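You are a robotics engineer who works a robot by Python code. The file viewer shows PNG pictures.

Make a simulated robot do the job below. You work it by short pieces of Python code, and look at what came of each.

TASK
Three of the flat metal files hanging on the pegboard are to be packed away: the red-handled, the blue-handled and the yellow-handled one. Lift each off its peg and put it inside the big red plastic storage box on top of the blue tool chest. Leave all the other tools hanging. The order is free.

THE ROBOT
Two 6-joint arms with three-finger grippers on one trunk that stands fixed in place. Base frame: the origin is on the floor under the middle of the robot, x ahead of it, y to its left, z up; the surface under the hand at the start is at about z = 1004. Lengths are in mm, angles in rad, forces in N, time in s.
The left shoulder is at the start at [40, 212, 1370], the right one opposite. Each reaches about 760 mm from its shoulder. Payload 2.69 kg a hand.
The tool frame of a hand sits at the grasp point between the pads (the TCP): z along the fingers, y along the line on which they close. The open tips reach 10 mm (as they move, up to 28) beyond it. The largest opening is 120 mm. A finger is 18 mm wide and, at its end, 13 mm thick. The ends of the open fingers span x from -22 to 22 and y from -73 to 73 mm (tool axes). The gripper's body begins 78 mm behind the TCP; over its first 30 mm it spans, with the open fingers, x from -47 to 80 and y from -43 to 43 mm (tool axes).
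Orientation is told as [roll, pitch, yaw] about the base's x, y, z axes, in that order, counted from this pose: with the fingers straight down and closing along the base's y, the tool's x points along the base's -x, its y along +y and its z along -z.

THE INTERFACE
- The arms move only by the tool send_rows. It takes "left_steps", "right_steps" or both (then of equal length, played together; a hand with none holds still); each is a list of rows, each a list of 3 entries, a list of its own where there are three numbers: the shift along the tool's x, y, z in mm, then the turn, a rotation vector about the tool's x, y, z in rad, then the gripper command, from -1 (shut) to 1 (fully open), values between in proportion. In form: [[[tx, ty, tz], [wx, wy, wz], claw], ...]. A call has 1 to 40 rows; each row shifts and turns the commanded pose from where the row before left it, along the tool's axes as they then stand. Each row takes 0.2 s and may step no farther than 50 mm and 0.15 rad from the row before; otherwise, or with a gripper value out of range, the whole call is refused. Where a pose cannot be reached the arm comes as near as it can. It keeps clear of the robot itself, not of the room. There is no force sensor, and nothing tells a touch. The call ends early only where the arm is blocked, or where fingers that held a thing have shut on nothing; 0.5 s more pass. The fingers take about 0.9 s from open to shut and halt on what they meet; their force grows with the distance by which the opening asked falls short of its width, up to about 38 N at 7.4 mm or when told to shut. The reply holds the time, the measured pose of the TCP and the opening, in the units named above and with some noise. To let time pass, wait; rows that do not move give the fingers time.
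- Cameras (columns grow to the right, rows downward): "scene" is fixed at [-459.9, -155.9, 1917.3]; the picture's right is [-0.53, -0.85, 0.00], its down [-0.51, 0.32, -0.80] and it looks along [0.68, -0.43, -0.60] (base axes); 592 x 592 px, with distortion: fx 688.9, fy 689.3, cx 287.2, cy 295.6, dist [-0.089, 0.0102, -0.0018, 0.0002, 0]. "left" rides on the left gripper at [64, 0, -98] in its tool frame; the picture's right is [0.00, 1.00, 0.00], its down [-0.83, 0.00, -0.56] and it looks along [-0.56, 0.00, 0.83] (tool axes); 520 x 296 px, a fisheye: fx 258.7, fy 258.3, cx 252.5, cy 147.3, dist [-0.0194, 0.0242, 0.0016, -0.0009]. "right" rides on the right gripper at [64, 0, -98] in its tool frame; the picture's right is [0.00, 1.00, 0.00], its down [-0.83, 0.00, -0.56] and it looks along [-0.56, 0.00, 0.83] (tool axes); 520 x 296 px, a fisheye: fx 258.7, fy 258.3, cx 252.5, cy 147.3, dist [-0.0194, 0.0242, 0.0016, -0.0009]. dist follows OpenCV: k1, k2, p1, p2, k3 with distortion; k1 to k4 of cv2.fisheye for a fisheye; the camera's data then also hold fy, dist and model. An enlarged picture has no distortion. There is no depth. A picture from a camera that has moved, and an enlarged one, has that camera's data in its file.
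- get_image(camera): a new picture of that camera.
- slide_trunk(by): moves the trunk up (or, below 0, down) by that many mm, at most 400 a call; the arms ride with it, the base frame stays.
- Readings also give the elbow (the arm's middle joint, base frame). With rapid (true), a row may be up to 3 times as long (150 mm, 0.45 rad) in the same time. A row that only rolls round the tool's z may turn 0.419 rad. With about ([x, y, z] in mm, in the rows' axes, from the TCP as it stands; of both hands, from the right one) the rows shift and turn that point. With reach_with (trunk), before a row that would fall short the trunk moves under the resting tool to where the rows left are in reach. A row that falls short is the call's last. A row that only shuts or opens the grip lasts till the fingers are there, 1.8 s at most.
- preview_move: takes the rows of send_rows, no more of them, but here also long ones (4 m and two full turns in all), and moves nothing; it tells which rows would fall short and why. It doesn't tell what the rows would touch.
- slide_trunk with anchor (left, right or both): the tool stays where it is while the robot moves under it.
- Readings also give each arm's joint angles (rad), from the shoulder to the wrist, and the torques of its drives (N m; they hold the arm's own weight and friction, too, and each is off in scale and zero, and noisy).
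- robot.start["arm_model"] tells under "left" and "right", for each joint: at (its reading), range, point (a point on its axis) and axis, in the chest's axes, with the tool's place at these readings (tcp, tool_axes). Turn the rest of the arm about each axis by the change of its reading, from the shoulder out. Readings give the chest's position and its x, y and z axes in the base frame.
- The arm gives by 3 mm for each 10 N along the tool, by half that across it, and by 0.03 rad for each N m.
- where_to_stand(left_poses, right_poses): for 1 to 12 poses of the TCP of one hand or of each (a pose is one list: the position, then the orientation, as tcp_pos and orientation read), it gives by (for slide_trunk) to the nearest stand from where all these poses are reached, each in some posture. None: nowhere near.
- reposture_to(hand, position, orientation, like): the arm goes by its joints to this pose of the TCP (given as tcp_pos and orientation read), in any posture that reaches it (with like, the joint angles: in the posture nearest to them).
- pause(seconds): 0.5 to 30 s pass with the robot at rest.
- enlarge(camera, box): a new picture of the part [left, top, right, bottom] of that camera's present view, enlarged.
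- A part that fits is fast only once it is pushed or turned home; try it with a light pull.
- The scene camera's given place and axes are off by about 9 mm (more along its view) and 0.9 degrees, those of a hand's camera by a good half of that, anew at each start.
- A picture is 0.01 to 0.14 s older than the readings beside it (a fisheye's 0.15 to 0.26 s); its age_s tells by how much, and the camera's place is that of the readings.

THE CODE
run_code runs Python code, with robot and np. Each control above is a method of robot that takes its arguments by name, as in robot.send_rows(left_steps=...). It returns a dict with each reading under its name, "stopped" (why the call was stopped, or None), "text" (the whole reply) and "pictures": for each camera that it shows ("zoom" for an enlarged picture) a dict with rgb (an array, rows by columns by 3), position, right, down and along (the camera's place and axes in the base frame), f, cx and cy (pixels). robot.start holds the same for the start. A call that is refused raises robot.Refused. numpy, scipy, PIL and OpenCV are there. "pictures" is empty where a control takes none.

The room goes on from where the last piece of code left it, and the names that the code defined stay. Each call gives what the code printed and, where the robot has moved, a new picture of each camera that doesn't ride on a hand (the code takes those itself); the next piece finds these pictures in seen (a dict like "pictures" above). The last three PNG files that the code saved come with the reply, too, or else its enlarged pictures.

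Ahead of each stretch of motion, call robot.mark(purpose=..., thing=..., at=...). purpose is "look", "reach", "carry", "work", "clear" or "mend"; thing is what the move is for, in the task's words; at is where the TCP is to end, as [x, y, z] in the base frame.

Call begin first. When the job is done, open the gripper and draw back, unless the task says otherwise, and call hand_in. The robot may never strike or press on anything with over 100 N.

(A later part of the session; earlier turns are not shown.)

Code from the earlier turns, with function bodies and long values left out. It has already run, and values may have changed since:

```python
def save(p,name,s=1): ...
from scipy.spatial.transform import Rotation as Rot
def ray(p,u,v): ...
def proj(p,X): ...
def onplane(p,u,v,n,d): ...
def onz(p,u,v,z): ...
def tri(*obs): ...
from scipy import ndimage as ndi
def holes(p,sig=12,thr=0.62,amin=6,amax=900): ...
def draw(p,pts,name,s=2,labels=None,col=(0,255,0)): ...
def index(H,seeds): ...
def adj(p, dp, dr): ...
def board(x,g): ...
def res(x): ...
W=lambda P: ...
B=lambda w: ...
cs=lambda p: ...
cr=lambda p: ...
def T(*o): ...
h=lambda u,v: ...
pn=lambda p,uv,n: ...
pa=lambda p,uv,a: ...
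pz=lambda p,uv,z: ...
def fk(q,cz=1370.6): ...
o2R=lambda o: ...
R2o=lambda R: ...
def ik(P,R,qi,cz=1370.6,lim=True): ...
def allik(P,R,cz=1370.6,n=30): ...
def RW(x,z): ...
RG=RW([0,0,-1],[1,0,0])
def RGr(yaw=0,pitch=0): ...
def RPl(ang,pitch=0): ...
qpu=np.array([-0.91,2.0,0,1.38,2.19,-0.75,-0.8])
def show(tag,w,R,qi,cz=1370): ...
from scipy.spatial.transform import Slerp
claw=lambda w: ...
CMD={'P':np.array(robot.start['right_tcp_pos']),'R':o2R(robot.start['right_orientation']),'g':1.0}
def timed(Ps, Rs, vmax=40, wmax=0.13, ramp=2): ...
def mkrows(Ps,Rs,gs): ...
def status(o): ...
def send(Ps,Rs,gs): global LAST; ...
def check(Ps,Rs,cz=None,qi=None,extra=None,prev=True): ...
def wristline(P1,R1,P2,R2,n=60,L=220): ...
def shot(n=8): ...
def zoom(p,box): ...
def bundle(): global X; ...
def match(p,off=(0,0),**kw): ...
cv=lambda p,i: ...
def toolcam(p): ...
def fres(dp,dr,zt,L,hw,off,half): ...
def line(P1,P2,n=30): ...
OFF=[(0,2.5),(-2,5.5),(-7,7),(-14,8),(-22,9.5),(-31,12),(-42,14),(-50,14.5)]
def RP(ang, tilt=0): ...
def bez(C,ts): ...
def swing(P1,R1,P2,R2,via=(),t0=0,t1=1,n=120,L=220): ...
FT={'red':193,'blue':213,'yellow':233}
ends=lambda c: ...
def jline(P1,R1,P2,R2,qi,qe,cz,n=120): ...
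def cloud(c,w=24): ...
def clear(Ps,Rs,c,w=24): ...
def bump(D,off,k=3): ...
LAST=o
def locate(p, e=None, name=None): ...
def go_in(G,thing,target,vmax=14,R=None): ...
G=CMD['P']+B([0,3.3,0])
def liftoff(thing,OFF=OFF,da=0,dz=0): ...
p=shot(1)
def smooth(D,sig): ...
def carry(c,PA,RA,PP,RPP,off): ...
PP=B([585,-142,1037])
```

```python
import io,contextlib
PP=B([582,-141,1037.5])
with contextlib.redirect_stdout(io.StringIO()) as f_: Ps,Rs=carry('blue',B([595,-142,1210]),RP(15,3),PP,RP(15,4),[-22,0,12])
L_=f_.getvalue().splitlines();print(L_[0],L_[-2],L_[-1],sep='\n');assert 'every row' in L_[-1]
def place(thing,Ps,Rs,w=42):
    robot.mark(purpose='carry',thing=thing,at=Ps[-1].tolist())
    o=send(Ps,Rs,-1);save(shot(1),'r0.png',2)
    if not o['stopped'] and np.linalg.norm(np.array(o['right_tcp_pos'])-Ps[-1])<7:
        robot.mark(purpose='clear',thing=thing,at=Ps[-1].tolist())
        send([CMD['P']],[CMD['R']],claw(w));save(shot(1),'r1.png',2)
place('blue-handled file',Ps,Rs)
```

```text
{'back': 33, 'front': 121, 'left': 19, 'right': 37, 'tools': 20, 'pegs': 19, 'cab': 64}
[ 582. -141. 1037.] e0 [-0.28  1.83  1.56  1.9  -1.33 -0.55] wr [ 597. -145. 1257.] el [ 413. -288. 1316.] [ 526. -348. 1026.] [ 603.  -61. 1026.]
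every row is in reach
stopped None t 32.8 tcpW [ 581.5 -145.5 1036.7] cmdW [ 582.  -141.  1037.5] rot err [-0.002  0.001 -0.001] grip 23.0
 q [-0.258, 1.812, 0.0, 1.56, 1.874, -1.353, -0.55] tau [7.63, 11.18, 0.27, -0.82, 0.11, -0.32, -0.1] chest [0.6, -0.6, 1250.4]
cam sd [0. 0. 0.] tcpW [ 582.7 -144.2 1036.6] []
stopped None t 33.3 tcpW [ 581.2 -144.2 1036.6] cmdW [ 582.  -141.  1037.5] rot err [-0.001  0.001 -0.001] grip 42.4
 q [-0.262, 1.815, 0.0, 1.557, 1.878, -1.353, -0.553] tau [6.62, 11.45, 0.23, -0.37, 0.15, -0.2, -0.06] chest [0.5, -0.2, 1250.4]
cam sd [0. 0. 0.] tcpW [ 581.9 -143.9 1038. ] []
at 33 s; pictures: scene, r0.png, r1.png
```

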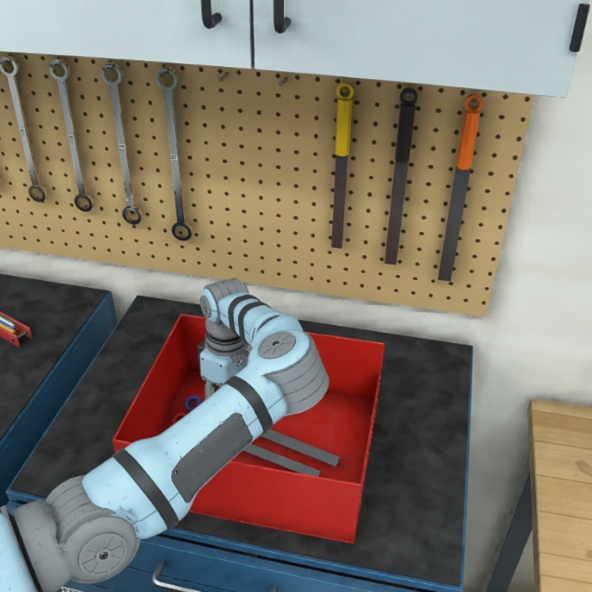

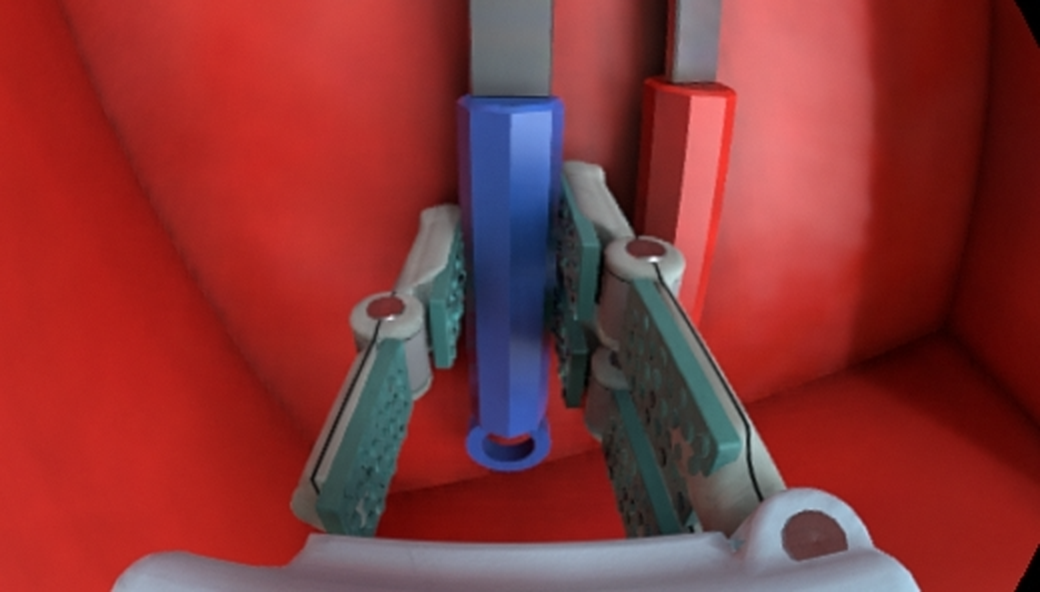

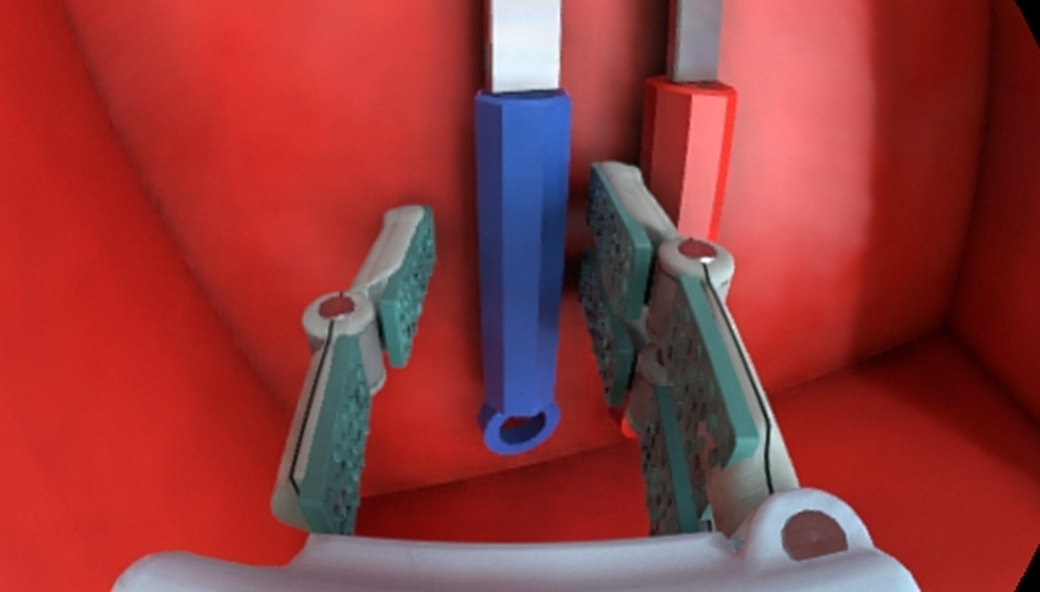

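```python
PRE=B([813,-275.5,1438])
PU=B([592,-144,1185]);RU=RP(15,3)
D1=swing(CMD['P'],CMD['R'],PU,RU);D2=swing(PU,RU,PRE,RG,via=[(585,-235,1440)])
D=smooth((D1[0]+D2[0][1:],D1[1]+D2[1][1:]),1.0);clear(*D,None,44)
Ps,Rs=timed(*D,wmax=0.14);q=check(Ps,Rs,prev=False)
GY=B([856,-275.5,1438])
ext=line(PRE,GY,7)[1:]+[GY+B([dn,0,z_]) for dn,z_ in OFF]
print(robot.preview_move(right_steps=mkrows(Ps+ext,Rs+[RG]*len(ext),claw(42)))['text'])
```

```text
{'back': 34, 'front': 132, 'left': 43, 'right': 158, 'tools': 12, 'pegs': 40, 'cab': 100}
[ 583. -141. 1050.] e0 [-0.25  1.84  1.56  1.91 -1.36 -0.55] wr [ 597. -145. 1270.] el [ 411. -289. 1320.]
[ 585. -142. 1076.] e0 [-0.2   1.88  1.54  1.94 -1.42 -0.57] wr [ 598. -145. 1296.] el [ 408. -288. 1332.]
[ 587. -143. 1114.] e0 [-0.16  1.95  1.49  2.02 -1.47 -0.6 ] wr [ 600. -146. 1334.] el [ 403. -282. 1354.]
[ 592. -143. 1152.] e0 [-0.14  2.04  1.42  2.1  -1.52 -0.65] wr [ 601. -148. 1372.] el [ 397. -274. 1377.]
[ 607. -142. 1184.] e0 [-0.11  2.09  1.35  2.14 -1.51 -0.66] wr [ 601. -157. 1404.] el [ 390. -271. 1391.]
[ 626. -140. 1197.] e0 [-0.06  2.07  1.33  2.11 -1.45 -0.61] wr [ 599. -168. 1414.] el [ 387. -278. 1389.]
[ 646. -140. 1207.] e0 [-0.01  2.04  1.33  2.06 -1.38 -0.55] wr [ 597. -180. 1418.] el [ 385. -286. 1383.]
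[ 667. -141. 1219.] e0 [ 0.04  2.01  1.32  2.01 -1.31 -0.49] wr [ 595. -190. 1422.] el [ 383. -293. 1377.]
[ 687. -144. 1234.] e0 [ 0.08  1.99  1.31  1.96 -1.24 -0.43] wr [ 594. -200. 1425.] el [ 381. -299. 1371.]
[ 707. -148. 1250.] e0 [ 0.13  1.96  1.3   1.9  -1.17 -0.37] wr [ 592. -210. 1428.] el [ 380. -304. 1366.]
[ 725. -155. 1268.] e0 [ 0.17  1.94  1.29  1.83 -1.09 -0.3 ] wr [ 591. -219. 1430.] el [ 379. -308. 1360.]
[ 743. -164. 1287.] e0 [ 0.2   1.92  1.27  1.77 -1.02 -0.23] wr [ 590. -228. 1433.] el [ 378. -311. 1356.]
[ 759. -175. 1308.] e0 [ 0.23  1.91  1.26  1.69 -0.94 -0.16] wr [ 590. -236. 1434.] el [ 378. -314. 1351.]
[ 774. -187. 1330.] e0 [ 0.26  1.89  1.24  1.61 -0.87 -0.07] wr [ 589. -244. 1436.] el [ 377. -316. 1348.]
[ 786. -202. 1352.] e0 [ 0.29  1.88  1.22  1.53 -0.79  0.02] wr [ 589. -251. 1437.] el [ 377. -318. 1344.]
[ 796. -218. 1374.] e0 [ 0.31  1.87  1.2   1.42 -0.72  0.13] wr [ 589. -258. 1437.] el [ 377. -320. 1342.]
[ 804. -236. 1396.] e0 [ 0.32  1.86  1.19  1.3  -0.65  0.27] wr [ 590. -264. 1438.] el [ 377. -321. 1340.]
[ 809. -255. 1417.] e0 [ 0.33  1.86  1.16  1.16 -0.58  0.43] wr [ 590. -270. 1438.] el [ 377. -321. 1338.]
[ 812. -269. 1431.] e0 [ 0.32  1.86  1.15  1.05 -0.54  0.57] wr [ 592. -274. 1438.] el [ 377. -321. 1339.]
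[ 813. -275. 1438.] e0 [ 0.31  1.87  1.13  0.99 -0.52  0.64] wr [ 593. -275. 1438.] el [ 377. -320. 1340.]
every row is in reach
at 33 s; pictures: scene
```

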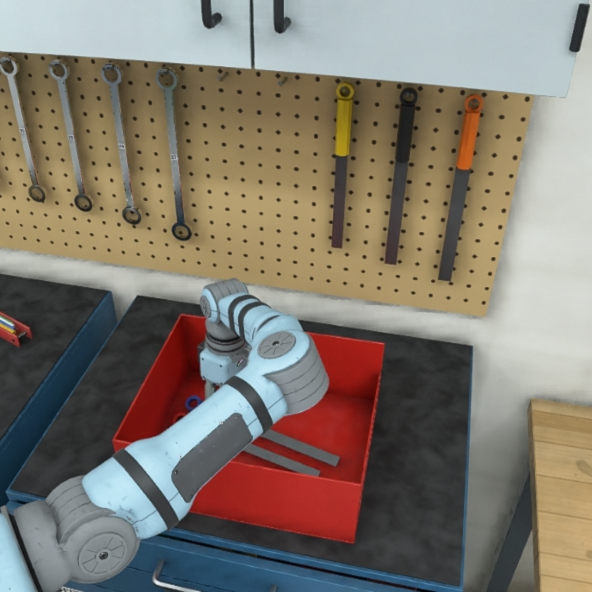

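```python
robot.mark(purpose='reach',thing='yellow-handled file',at=GY.tolist())
o=send(Ps,Rs,claw(42))
p=shot(1);save(p,'r.png',2);locate(p,name='pre')
```

```text
stopped None t 37.9 tcpW [ 812.7 -277.9 1436.3] cmdW [ 813.  -275.5 1438. ] rot err [-0.005  0.007 -0.001] grip 42.4
 q [0.319, 1.864, 0.0, 1.119, 1.028, -0.513, 0.599] tau [4.94, 13.79, 0.0, 0.49, -0.35, 1.23, -0.05] chest [0.7, -0.4, 1250.4]
cam sd [0. 0. 0.] tcpW [ 812.4 -278.5 1437.2] []
80 80 mean off mm [-1.6 -0.2]
pre visual tcp [ 812.  -277.3 1437.8] rot [-0.006  0.008 -0.006] rms 0.2
at 38 s; pictures: scene, r.png
```

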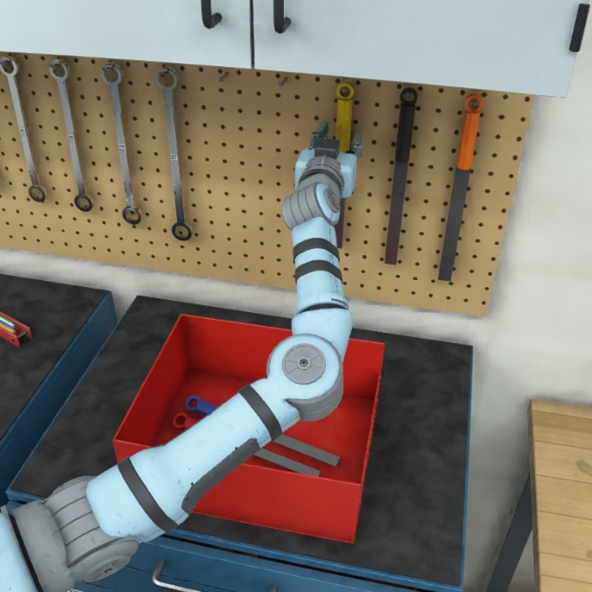

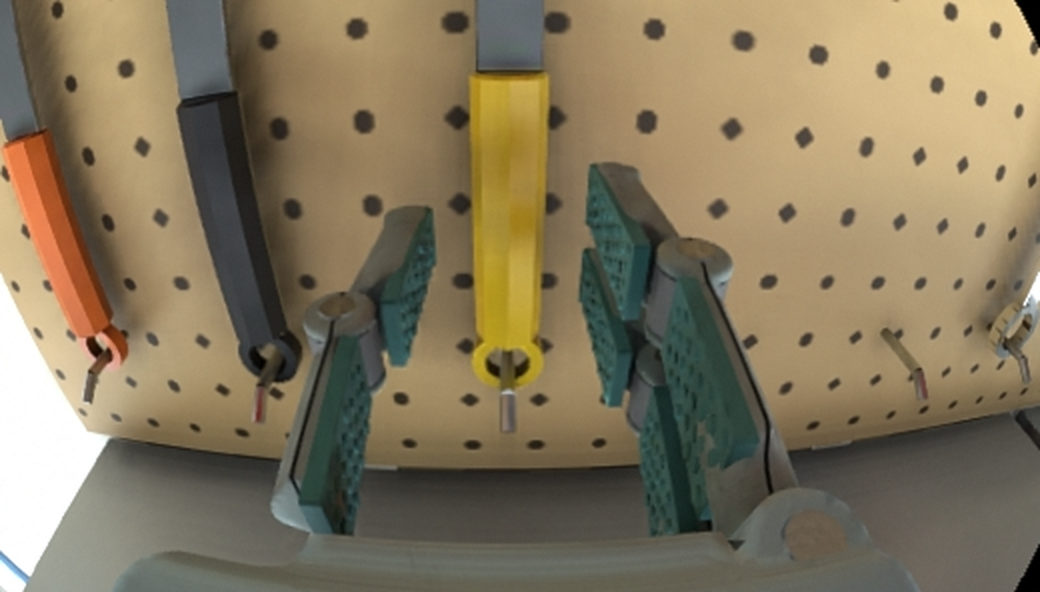

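```python
go_in(B([856.3,-275.2,1437]),'yellow-handled file',np.array([856.3,-277.3,1437]),vmax=10)
```

```text
every row is in reach
stopped None t 39.7 tcpW [ 855.  -278.6 1438.1] cmdW [ 856.3 -275.2 1437. ] rot err [ 0.005  0.003 -0.002] grip 42.4
 q [-0.234, 2.061, 0.0, 0.719, 1.854, -0.202, 0.218] tau [6.6, 14.5, 0.07, -2.4, 0.08, 1.42, 0.0] chest [0.3, 0.2, 1250.4]
cam sd [0. 0. 0.] tcpW [ 854.8 -277.6 1437.1] []
61 61 mean off mm [0.3 0.7]
at grasp visual tcp [ 855.4 -277.3 1437.1] rot [ 0.005  0.003 -0.005] rms 0.31
off [-0.85   0.045  0.09 ]
stopped None t 40.4 tcpW [ 854.8 -277.5 1437.4] cmdW [ 856.3 -275.2 1437. ] rot err [ 0.002 -0.     0.   ] grip 23.1
 q [-0.23, 2.059, 0.0, 0.723, 1.84, -0.201, 0.229] tau [6.76, 14.08, 0.33, -2.51, 0.13, 1.16, -0.04] chest [0.7, -0.1, 1250.4]
cam sd [0. 0. 0.] tcpW [ 856.8 -276.9 1437.3] []
62 60 mean off mm [-0.2 -1.6]
shut visual tcp [ 855.7 -277.1 1438. ] rot [ 0.003  0.001 -0.006] rms 0.22
at 40 s; pictures: scene, r0.png, r1.png
```

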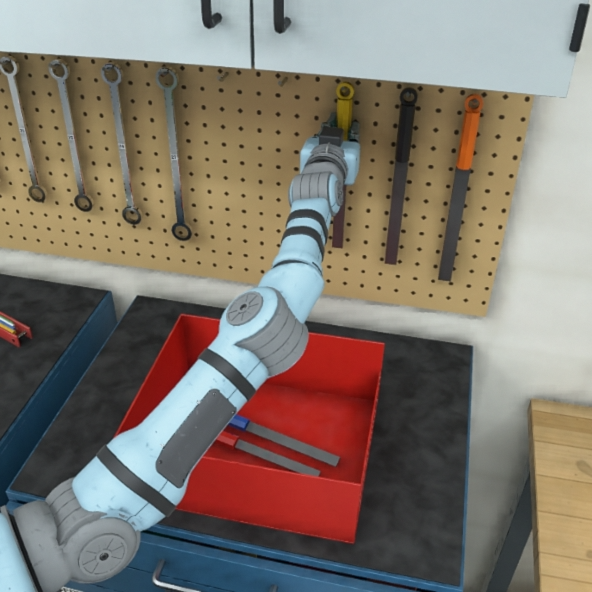

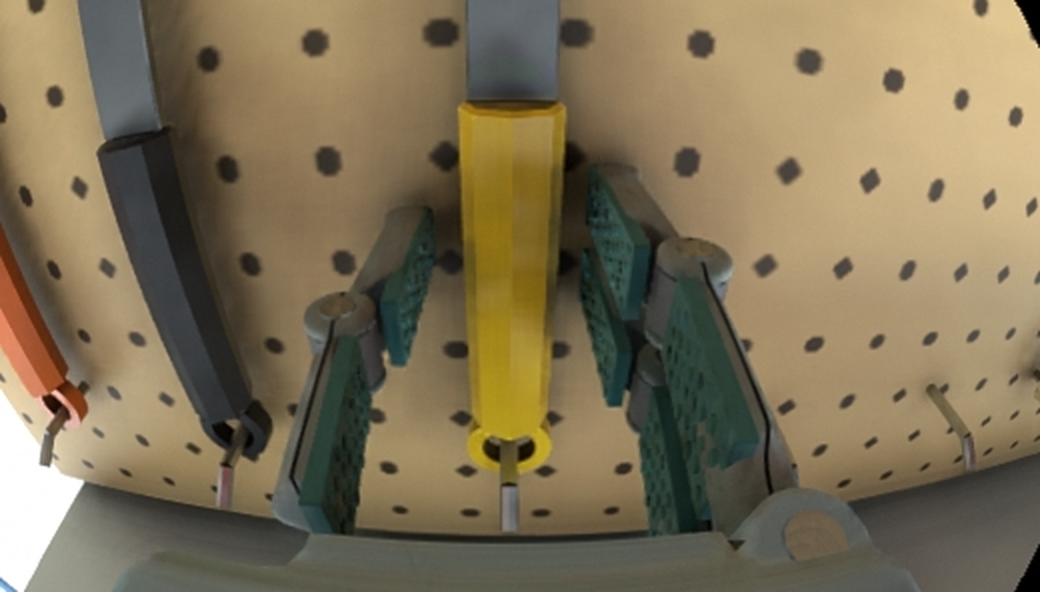

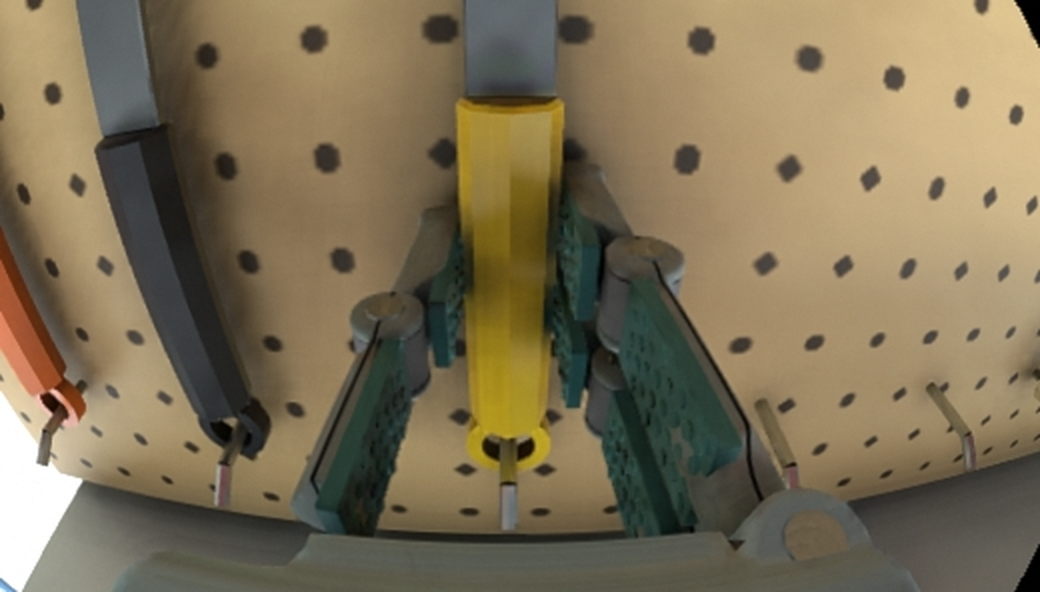

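```python
OFFY=[(0,2.5),(-2,5.5),(-6,7),(-11,7.6),(-17,8.5),(-24,10),(-32,12.2),(-42,14),(-50,14.5)]
o=liftoff('yellow-handled file',OFFY,da=-0.3,dz=0.6)
p=shot(1);save(p,'r.png',2);locate(p,name='off')
FT['yellow']=235
PP=B([625,-137,1037]);Ps,Rs=carry('yellow',B([615,-137,1220]),RP(15,-2),PP,RP(15,-3),[-20,25,28])
```

```text
every row is in reach
stopped None t 42.6 tcpW [ 805.5 -277.1 1453.5] cmdW [ 806.3 -275.5 1452.1] rot err [ 0.003  0.002 -0.   ] grip 23.1
 q [0.323, 1.901, 0.0, 1.133, 1.042, -0.538, 0.613] tau [5.17, 13.97, -0.01, 0.31, -0.43, 1.54, -0.08] chest [0.4, -0.8, 1250.4]
cam sd [0. 0. 0.] tcpW [ 805.4 -277.6 1451.8] []
73 71 mean off mm [2.3 1.9]
off visual tcp [ 810.  -277.7 1452.2] rot [ 0.005  0.003 -0.006] rms 0.41
{'back': 7, 'front': 153, 'left': 15, 'right': 22, 'tools': 20, 'pegs': 19, 'cab': 65}
[ 802. -269. 1450.] e0 [ 0.31  1.92  1.16  1.07 -0.58  0.6 ] wr [ 582. -269. 1458.] el [ 371. -319. 1355.] [ 806. -275. 1215.] [ 818. -266. 1532.]
[ 795. -256. 1444.] e0 [ 0.28  1.97  1.19  1.13 -0.65  0.56] wr [ 576. -255. 1468.] el [ 367. -316. 1367.] [ 781. -276. 1210.] [ 816. -249. 1525.]
[ 786. -240. 1431.] e0 [ 0.24  2.03  1.22  1.24 -0.75  0.48] wr [ 571. -239. 1479.] el [ 363. -310. 1382.] [ 747. -280. 1203.] [ 815. -226. 1509.]
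[ 778. -228. 1413.] e0 [ 0.2   2.07  1.23  1.34 -0.82  0.38] wr [ 570. -226. 1484.] el [ 361. -304. 1393.] [ 716. -288. 1194.] [ 816. -207. 1486.]
[ 771. -219. 1392.] e0 [ 0.16  2.09  1.24  1.44 -0.89  0.27] wr [ 571. -217. 1485.] el [ 362. -298. 1399.] [ 688. -298. 1187.] [ 815. -191. 1458.]
[ 763. -212. 1369.] e0 [ 0.12  2.11  1.23  1.53 -0.95  0.15] wr [ 575. -210. 1483.] el [ 363. -293. 1403.] [ 663. -310. 1180.] [ 813. -177. 1428.]
[ 755. -205. 1346.] e0 [ 0.08  2.12  1.23  1.61 -1.02  0.04] wr [ 579. -204. 1479.] el [ 366. -288. 1406.] [ 641. -321. 1177.] [ 808. -164. 1396.]
[ 744. -198. 1324.] e0 [ 0.05  2.13  1.22  1.69 -1.08 -0.07] wr [ 584. -198. 1475.] el [ 369. -283. 1407.] [ 621. -333. 1175.] [ 800. -151. 1365.]
[ 732. -192. 1303.] e0 [ 0.01  2.14  1.21  1.77 -1.14 -0.18] wr [ 588. -192. 1470.] el [ 372. -278. 1409.] [ 604. -343. 1176.] [ 788. -138. 1335.]
[ 719. -185. 1284.] e0 [-0.03  2.15  1.21  1.84 -1.2  -0.28] wr [ 593. -185. 1465.] el [ 375. -272. 1410.] [ 590. -352. 1179.] [ 773. -126. 1307.]
[ 703. -177. 1267.] e0 [-0.07  2.16  1.21  1.92 -1.26 -0.38] wr [ 597. -178. 1460.] el [ 378. -266. 1412.] [ 578. -358. 1184.] [ 755. -113. 1282.]
[ 686. -169. 1253.] e0 [-0.1   2.18  1.21  1.99 -1.32 -0.47] wr [ 600. -170. 1455.] el [ 381. -260. 1414.] [ 569. -363. 1189.] [ 733. -100. 1260.]
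[ 667. -160. 1241.] e0 [-0.14  2.2   1.21  2.07 -1.38 -0.57] wr [ 603. -161. 1451.] el [ 383. -253. 1417.] [ 563. -366. 1195.] [ 709.  -88. 1241.]
[ 648. -151. 1231.] e0 [-0.18  2.22  1.21  2.14 -1.44 -0.66] wr [ 605. -151. 1447.] el [ 386. -247. 1419.] [ 558. -367. 1201.] [ 682.  -75. 1225.]
[ 627. -142. 1216.] e0 [-0.21  2.22  1.24  2.2  -1.49 -0.73] wr [ 607. -141. 1436.] el [ 389. -242. 1419.] [ 556. -366. 1199.] [ 654.  -63. 1207.]
[ 618. -137. 1180.] e0 [-0.23  2.17  1.32  2.17 -1.45 -0.72] wr [ 609. -135. 1400.] el [ 396. -247. 1405.] [ 557. -364. 1168.] [ 641.  -57. 1168.]
[ 619. -137. 1144.] e0 [-0.26  2.1   1.39  2.1  -1.38 -0.68] wr [ 610. -135. 1364.] el [ 403. -255. 1387.] [ 559. -364. 1132.] [ 641.  -57. 1132.]
[ 621. -137. 1110.] e0 [-0.3   2.05  1.43  2.05 -1.31 -0.64] wr [ 611. -134. 1330.] el [ 410. -259. 1372.] [ 561. -364. 1098.] [ 643.  -57. 1098.]
[ 623. -137. 1080.] e0 [-0.36  2.02  1.45  2.01 -1.24 -0.62] wr [ 612. -134. 1300.] el [ 416. -259. 1359.] [ 562. -364. 1068.] [ 645.  -57. 1068.]
[ 624. -137. 1056.] e0 [-0.42  2.    1.46  2.   -1.17 -0.62] wr [ 613. -134. 1276.] el [ 420. -257. 1351.] [ 564. -364. 1044.] [ 646.  -57. 1044.]
[ 625. -137. 1043.] e0 [-0.46  2.    1.46  2.   -1.13 -0.62] wr [ 614. -134. 1263.] el [ 423. -255. 1347.] [ 564. -364. 1031.] [ 647.  -57. 1031.]
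[ 625. -137. 1037.] e0 [-0.48  2.    1.46  2.   -1.11 -0.62] wr [ 614. -134. 1257.] el [ 425. -253. 1345.] [ 565. -364. 1025.] [ 647.  -57. 1025.]
every row is in reach
at 43 s; pictures: scene, r.png
```

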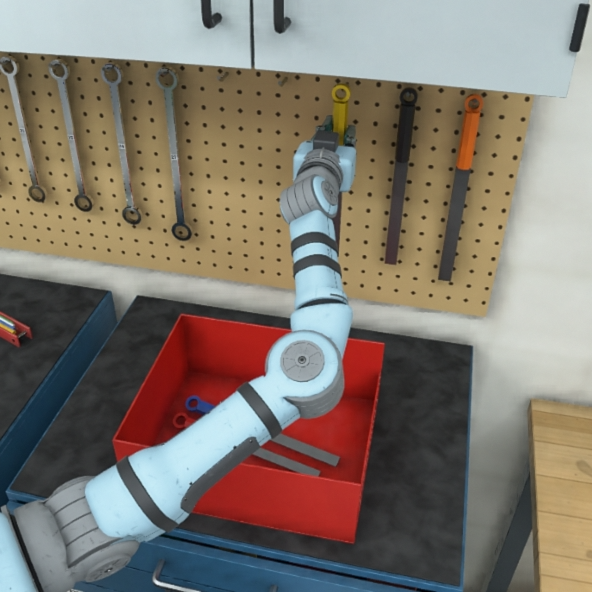

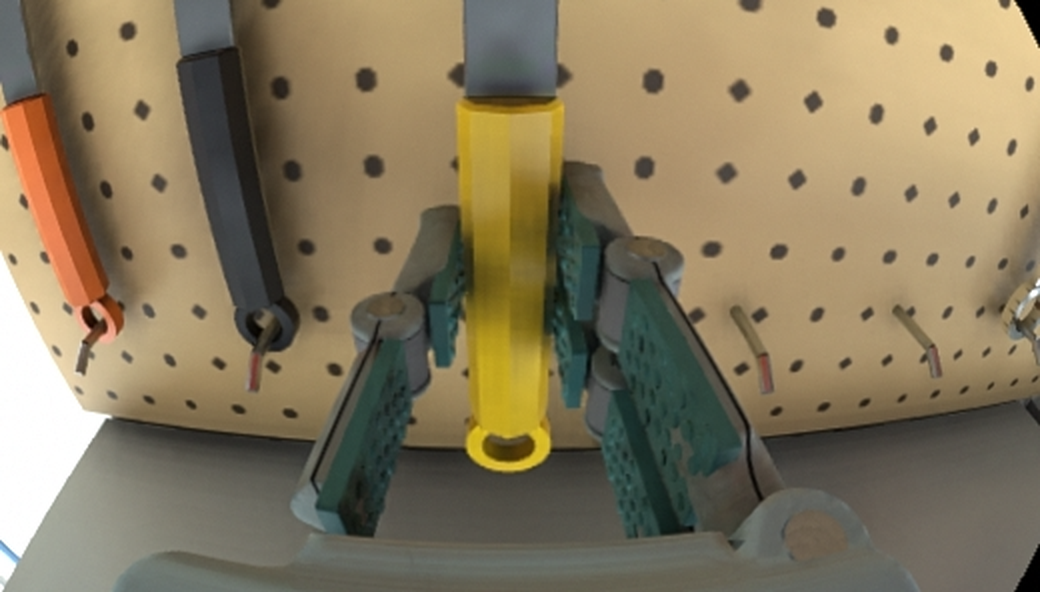

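```python
PP=B([624,-137,1039])
with contextlib.redirect_stdout(io.StringIO()) as f_: Ps,Rs=carry('yellow',B([618,-137,1220]),RP(15,-4),PP,RP(15,-6),[-20,25,26])
L_=f_.getvalue().splitlines();print(L_[0],L_[-2],L_[-1],sep='\n');assert 'every row' in L_[-1]
place('yellow-handled file',Ps,Rs,w=40)
```

```text
{'back': 12, 'front': 155, 'left': 15, 'right': 22, 'tools': 20, 'pegs': 19, 'cab': 65}
[ 624. -137. 1039.] e0 [-0.41  1.95  1.54  1.87 -1.12 -0.52] wr [ 602. -131. 1258.] el [ 420. -265. 1340.] [ 564. -364. 1027.] [ 647.  -57. 1027.]
every row is in reach
stopped None t 47.4 tcpW [ 624.9 -140.4 1037.3] cmdW [ 624. -137. 1039.] rot err [-0.003  0.     0.003] grip 23.1
 q [-0.4, 1.939, 0.0, 1.527, 1.861, -1.134, -0.527] tau [8.66, 10.46, 0.35, -1.11, -0.21, -0.16, -0.05] chest [0.8, -0.6, 1250.4]
cam sd [0. 0. 0.] tcpW [ 624.5 -140.  1039.8] []
stopped None t 48.2 tcpW [ 625.1 -140.3 1038.5] cmdW [ 624. -137. 1039.] rot err [-0.003  0.     0.003] grip 40.5
 q [-0.401, 1.943, 0.0, 1.525, 1.866, -1.133, -0.529] tau [7.41, 10.94, 0.09, -1.05, -0.04, -0.09, -0.04] chest [0.7, -0.3, 1250.4]
cam sd [0. 0. 0.] tcpW [ 624.4 -139.3 1039.6] []
at 48 s; pictures: scene, r0.png, r1.png
```

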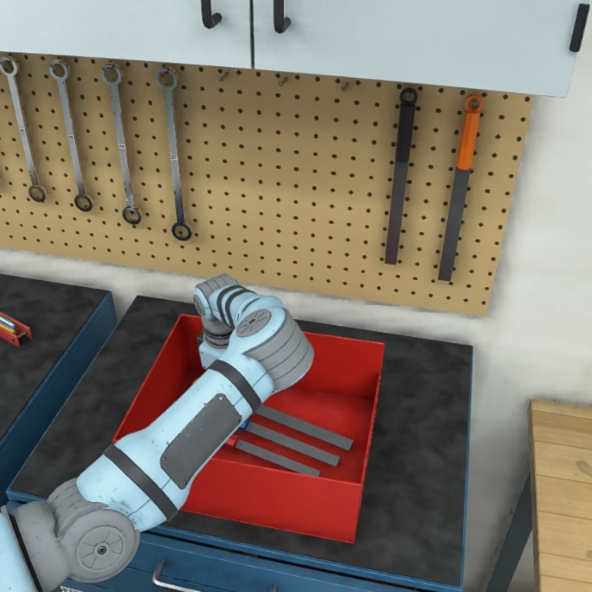

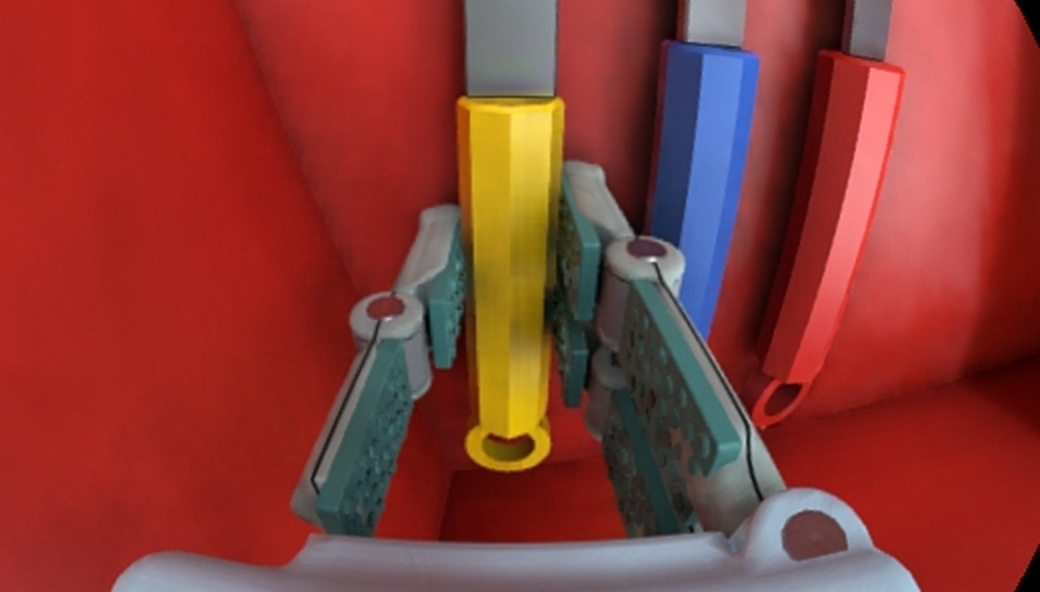

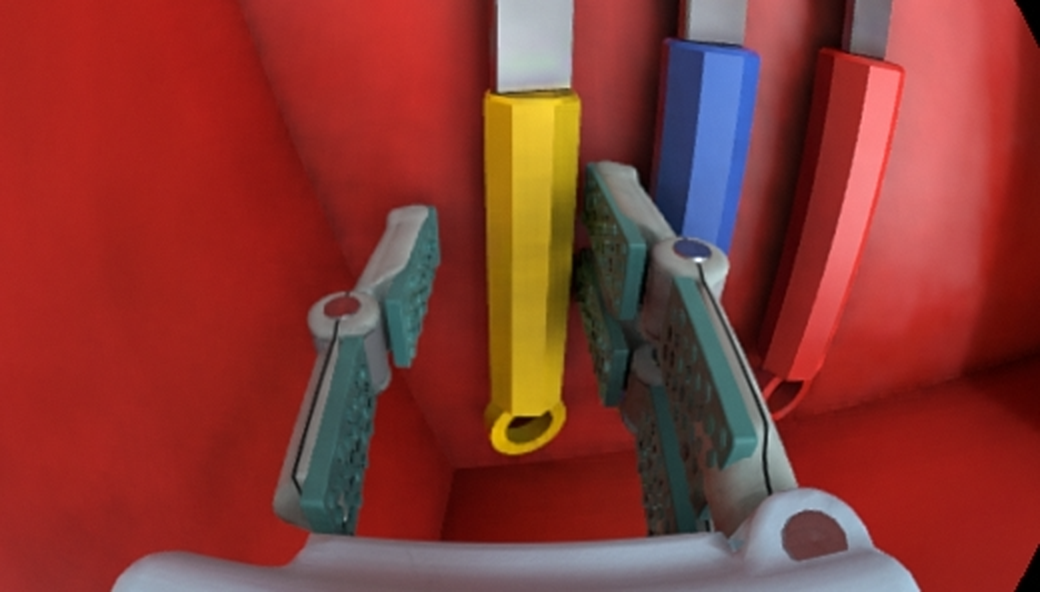

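```python
PE=B([575,-125,1255]);RE=RP(15,0)
D=swing(CMD['P'],CMD['R'],PE,RE,via=[(601,-133,1340)],t0=0.2);clear(*D,None,42)
Ps,Rs=timed(*D,vmax=40);gs=[claw(40) if p[2]<1175 else 1.0 for p in Ps];check(Ps,Rs,prev=False)
pv=robot.preview_move(right_steps=mkrows(Ps,Rs,gs))['text'];print(pv);assert 'every row' in pv
robot.mark(purpose='clear',thing='yellow-handled file',at=PE.tolist())
o=send(Ps,Rs,gs)
save(shot(1),'r.png',2)
save(robot.enlarge(camera='scene',box=[105,280,405,580])['pictures']['zoom'],'z.png',2)
```

```text
{'back': 11, 'front': 155, 'left': 32, 'right': 165, 'tools': 184, 'pegs': 233, 'cab': 215}
[ 624. -137. 1051.] e0 [-0.37  1.96  1.53  1.87 -1.16 -0.52] wr [ 602. -131. 1271.] el [ 417. -268. 1343.]
[ 623. -137. 1076.] e0 [-0.3   1.97  1.53  1.89 -1.24 -0.53] wr [ 600. -131. 1295.] el [ 412. -271. 1351.]
[ 618. -137. 1113.] e0 [-0.22  2.01  1.52  1.94 -1.33 -0.56] wr [ 597. -131. 1332.] el [ 405. -271. 1367.]
[ 609. -134. 1149.] e0 [-0.16  2.07  1.49  2.02 -1.4  -0.59] wr [ 593. -130. 1369.] el [ 396. -268. 1385.]
[ 599. -132. 1185.] e0 [-0.13  2.15  1.45  2.11 -1.48 -0.62] wr [ 587. -129. 1405.] el [ 387. -262. 1405.]
[ 587. -128. 1220.] e0 [-0.11  2.22  1.39  2.21 -1.55 -0.66] wr [ 581. -127. 1440.] el [ 377. -253. 1424.]
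[ 579. -126. 1243.] e0 [-0.11  2.28  1.35  2.27 -1.6  -0.69] wr [ 577. -126. 1464.] el [ 371. -246. 1436.]
[ 575. -125. 1255.] e0 [-0.11  2.3   1.32  2.31 -1.63 -0.71] wr [ 575. -125. 1475.] el [ 367. -242. 1442.]
every row is in reach
stopped None t 50.4 tcpW [ 575.7 -126.4 1256.9] cmdW [ 575. -125. 1255.] rot err [0.004 0.002 0.002] grip 119.8
 q [-0.106, 2.299, 0.0, 1.314, 2.299, -1.635, -0.714] tau [6.65, 9.18, 0.02, -2.28, 0.11, -0.21, -0.04] chest [0.5, -0.2, 1250.4]
cam sd [0. 0. 0.] tcpW [ 575.3 -127.1 1256.4] []
at 50 s; pictures: scene, r.png, z.png
```

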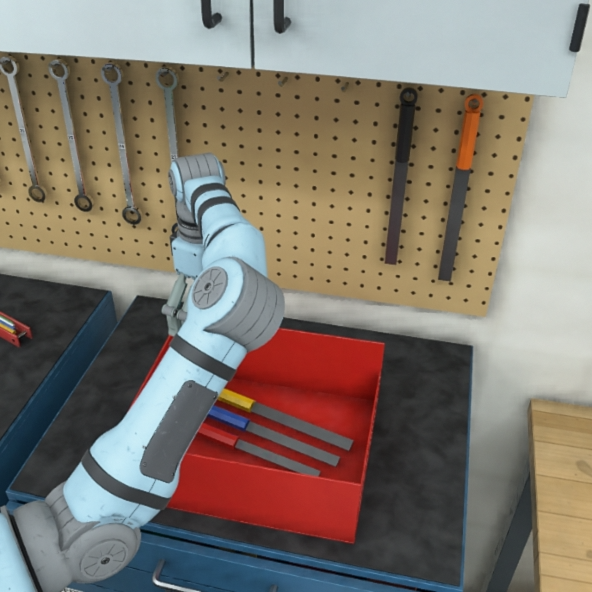

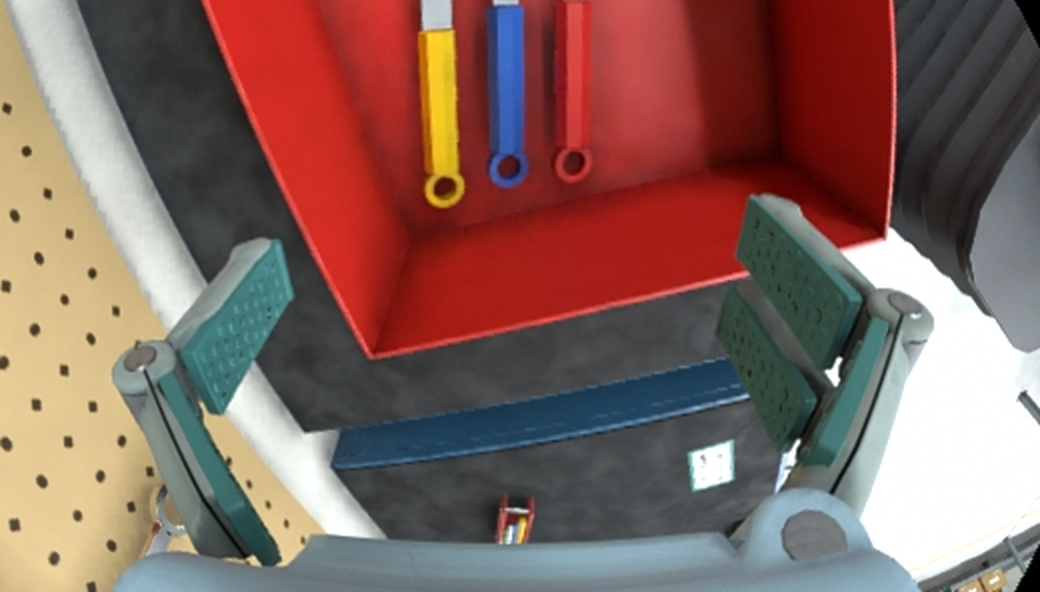

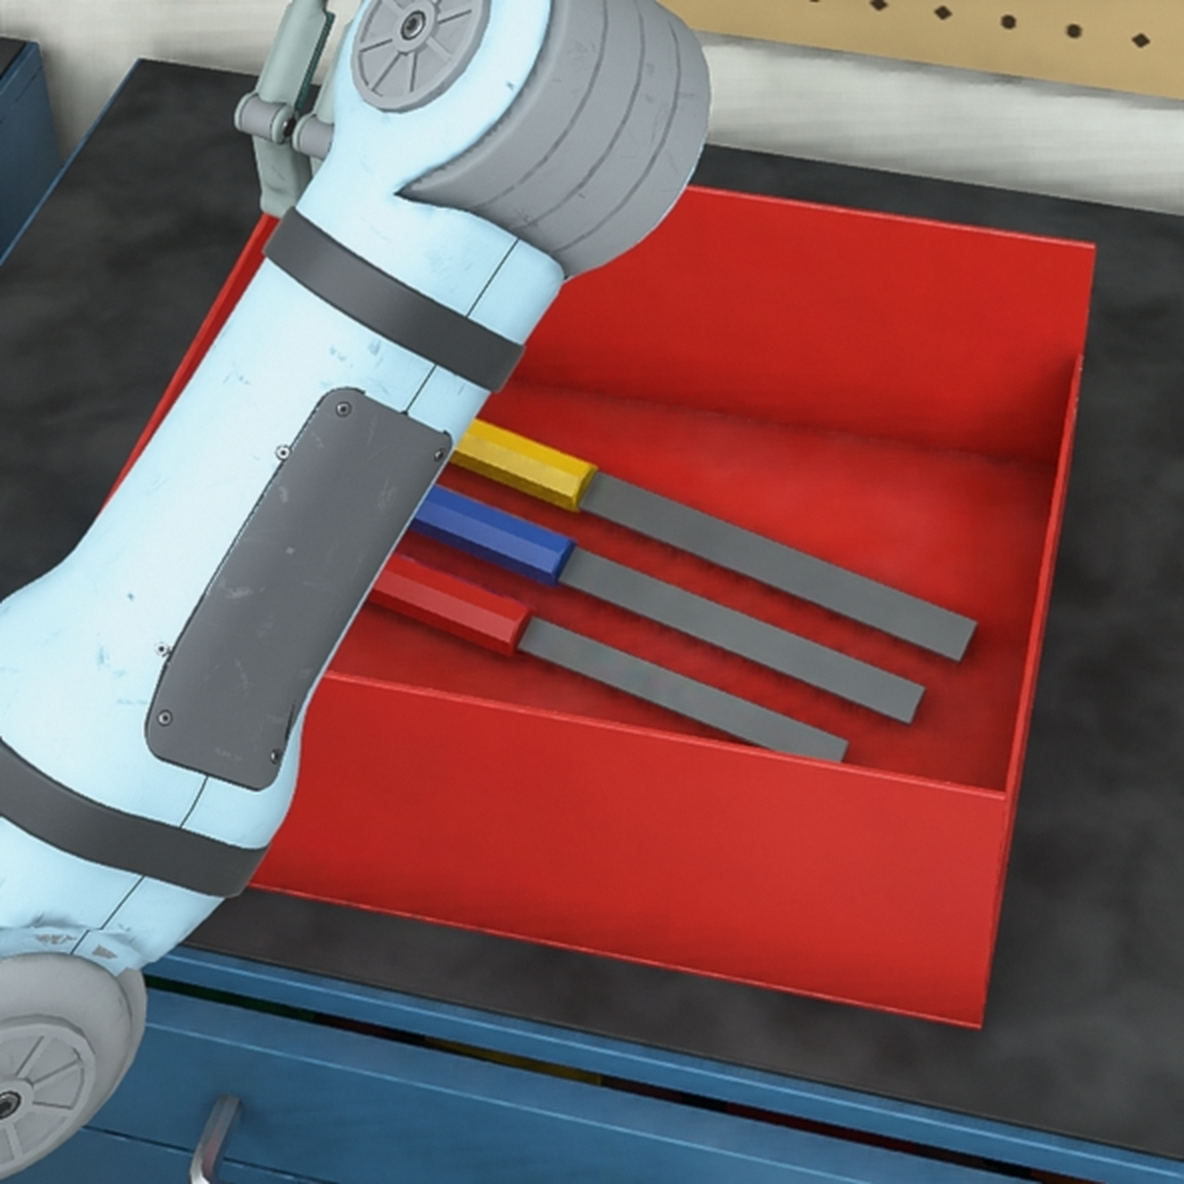

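Request:
hand_in()

```text
Handed in.
```

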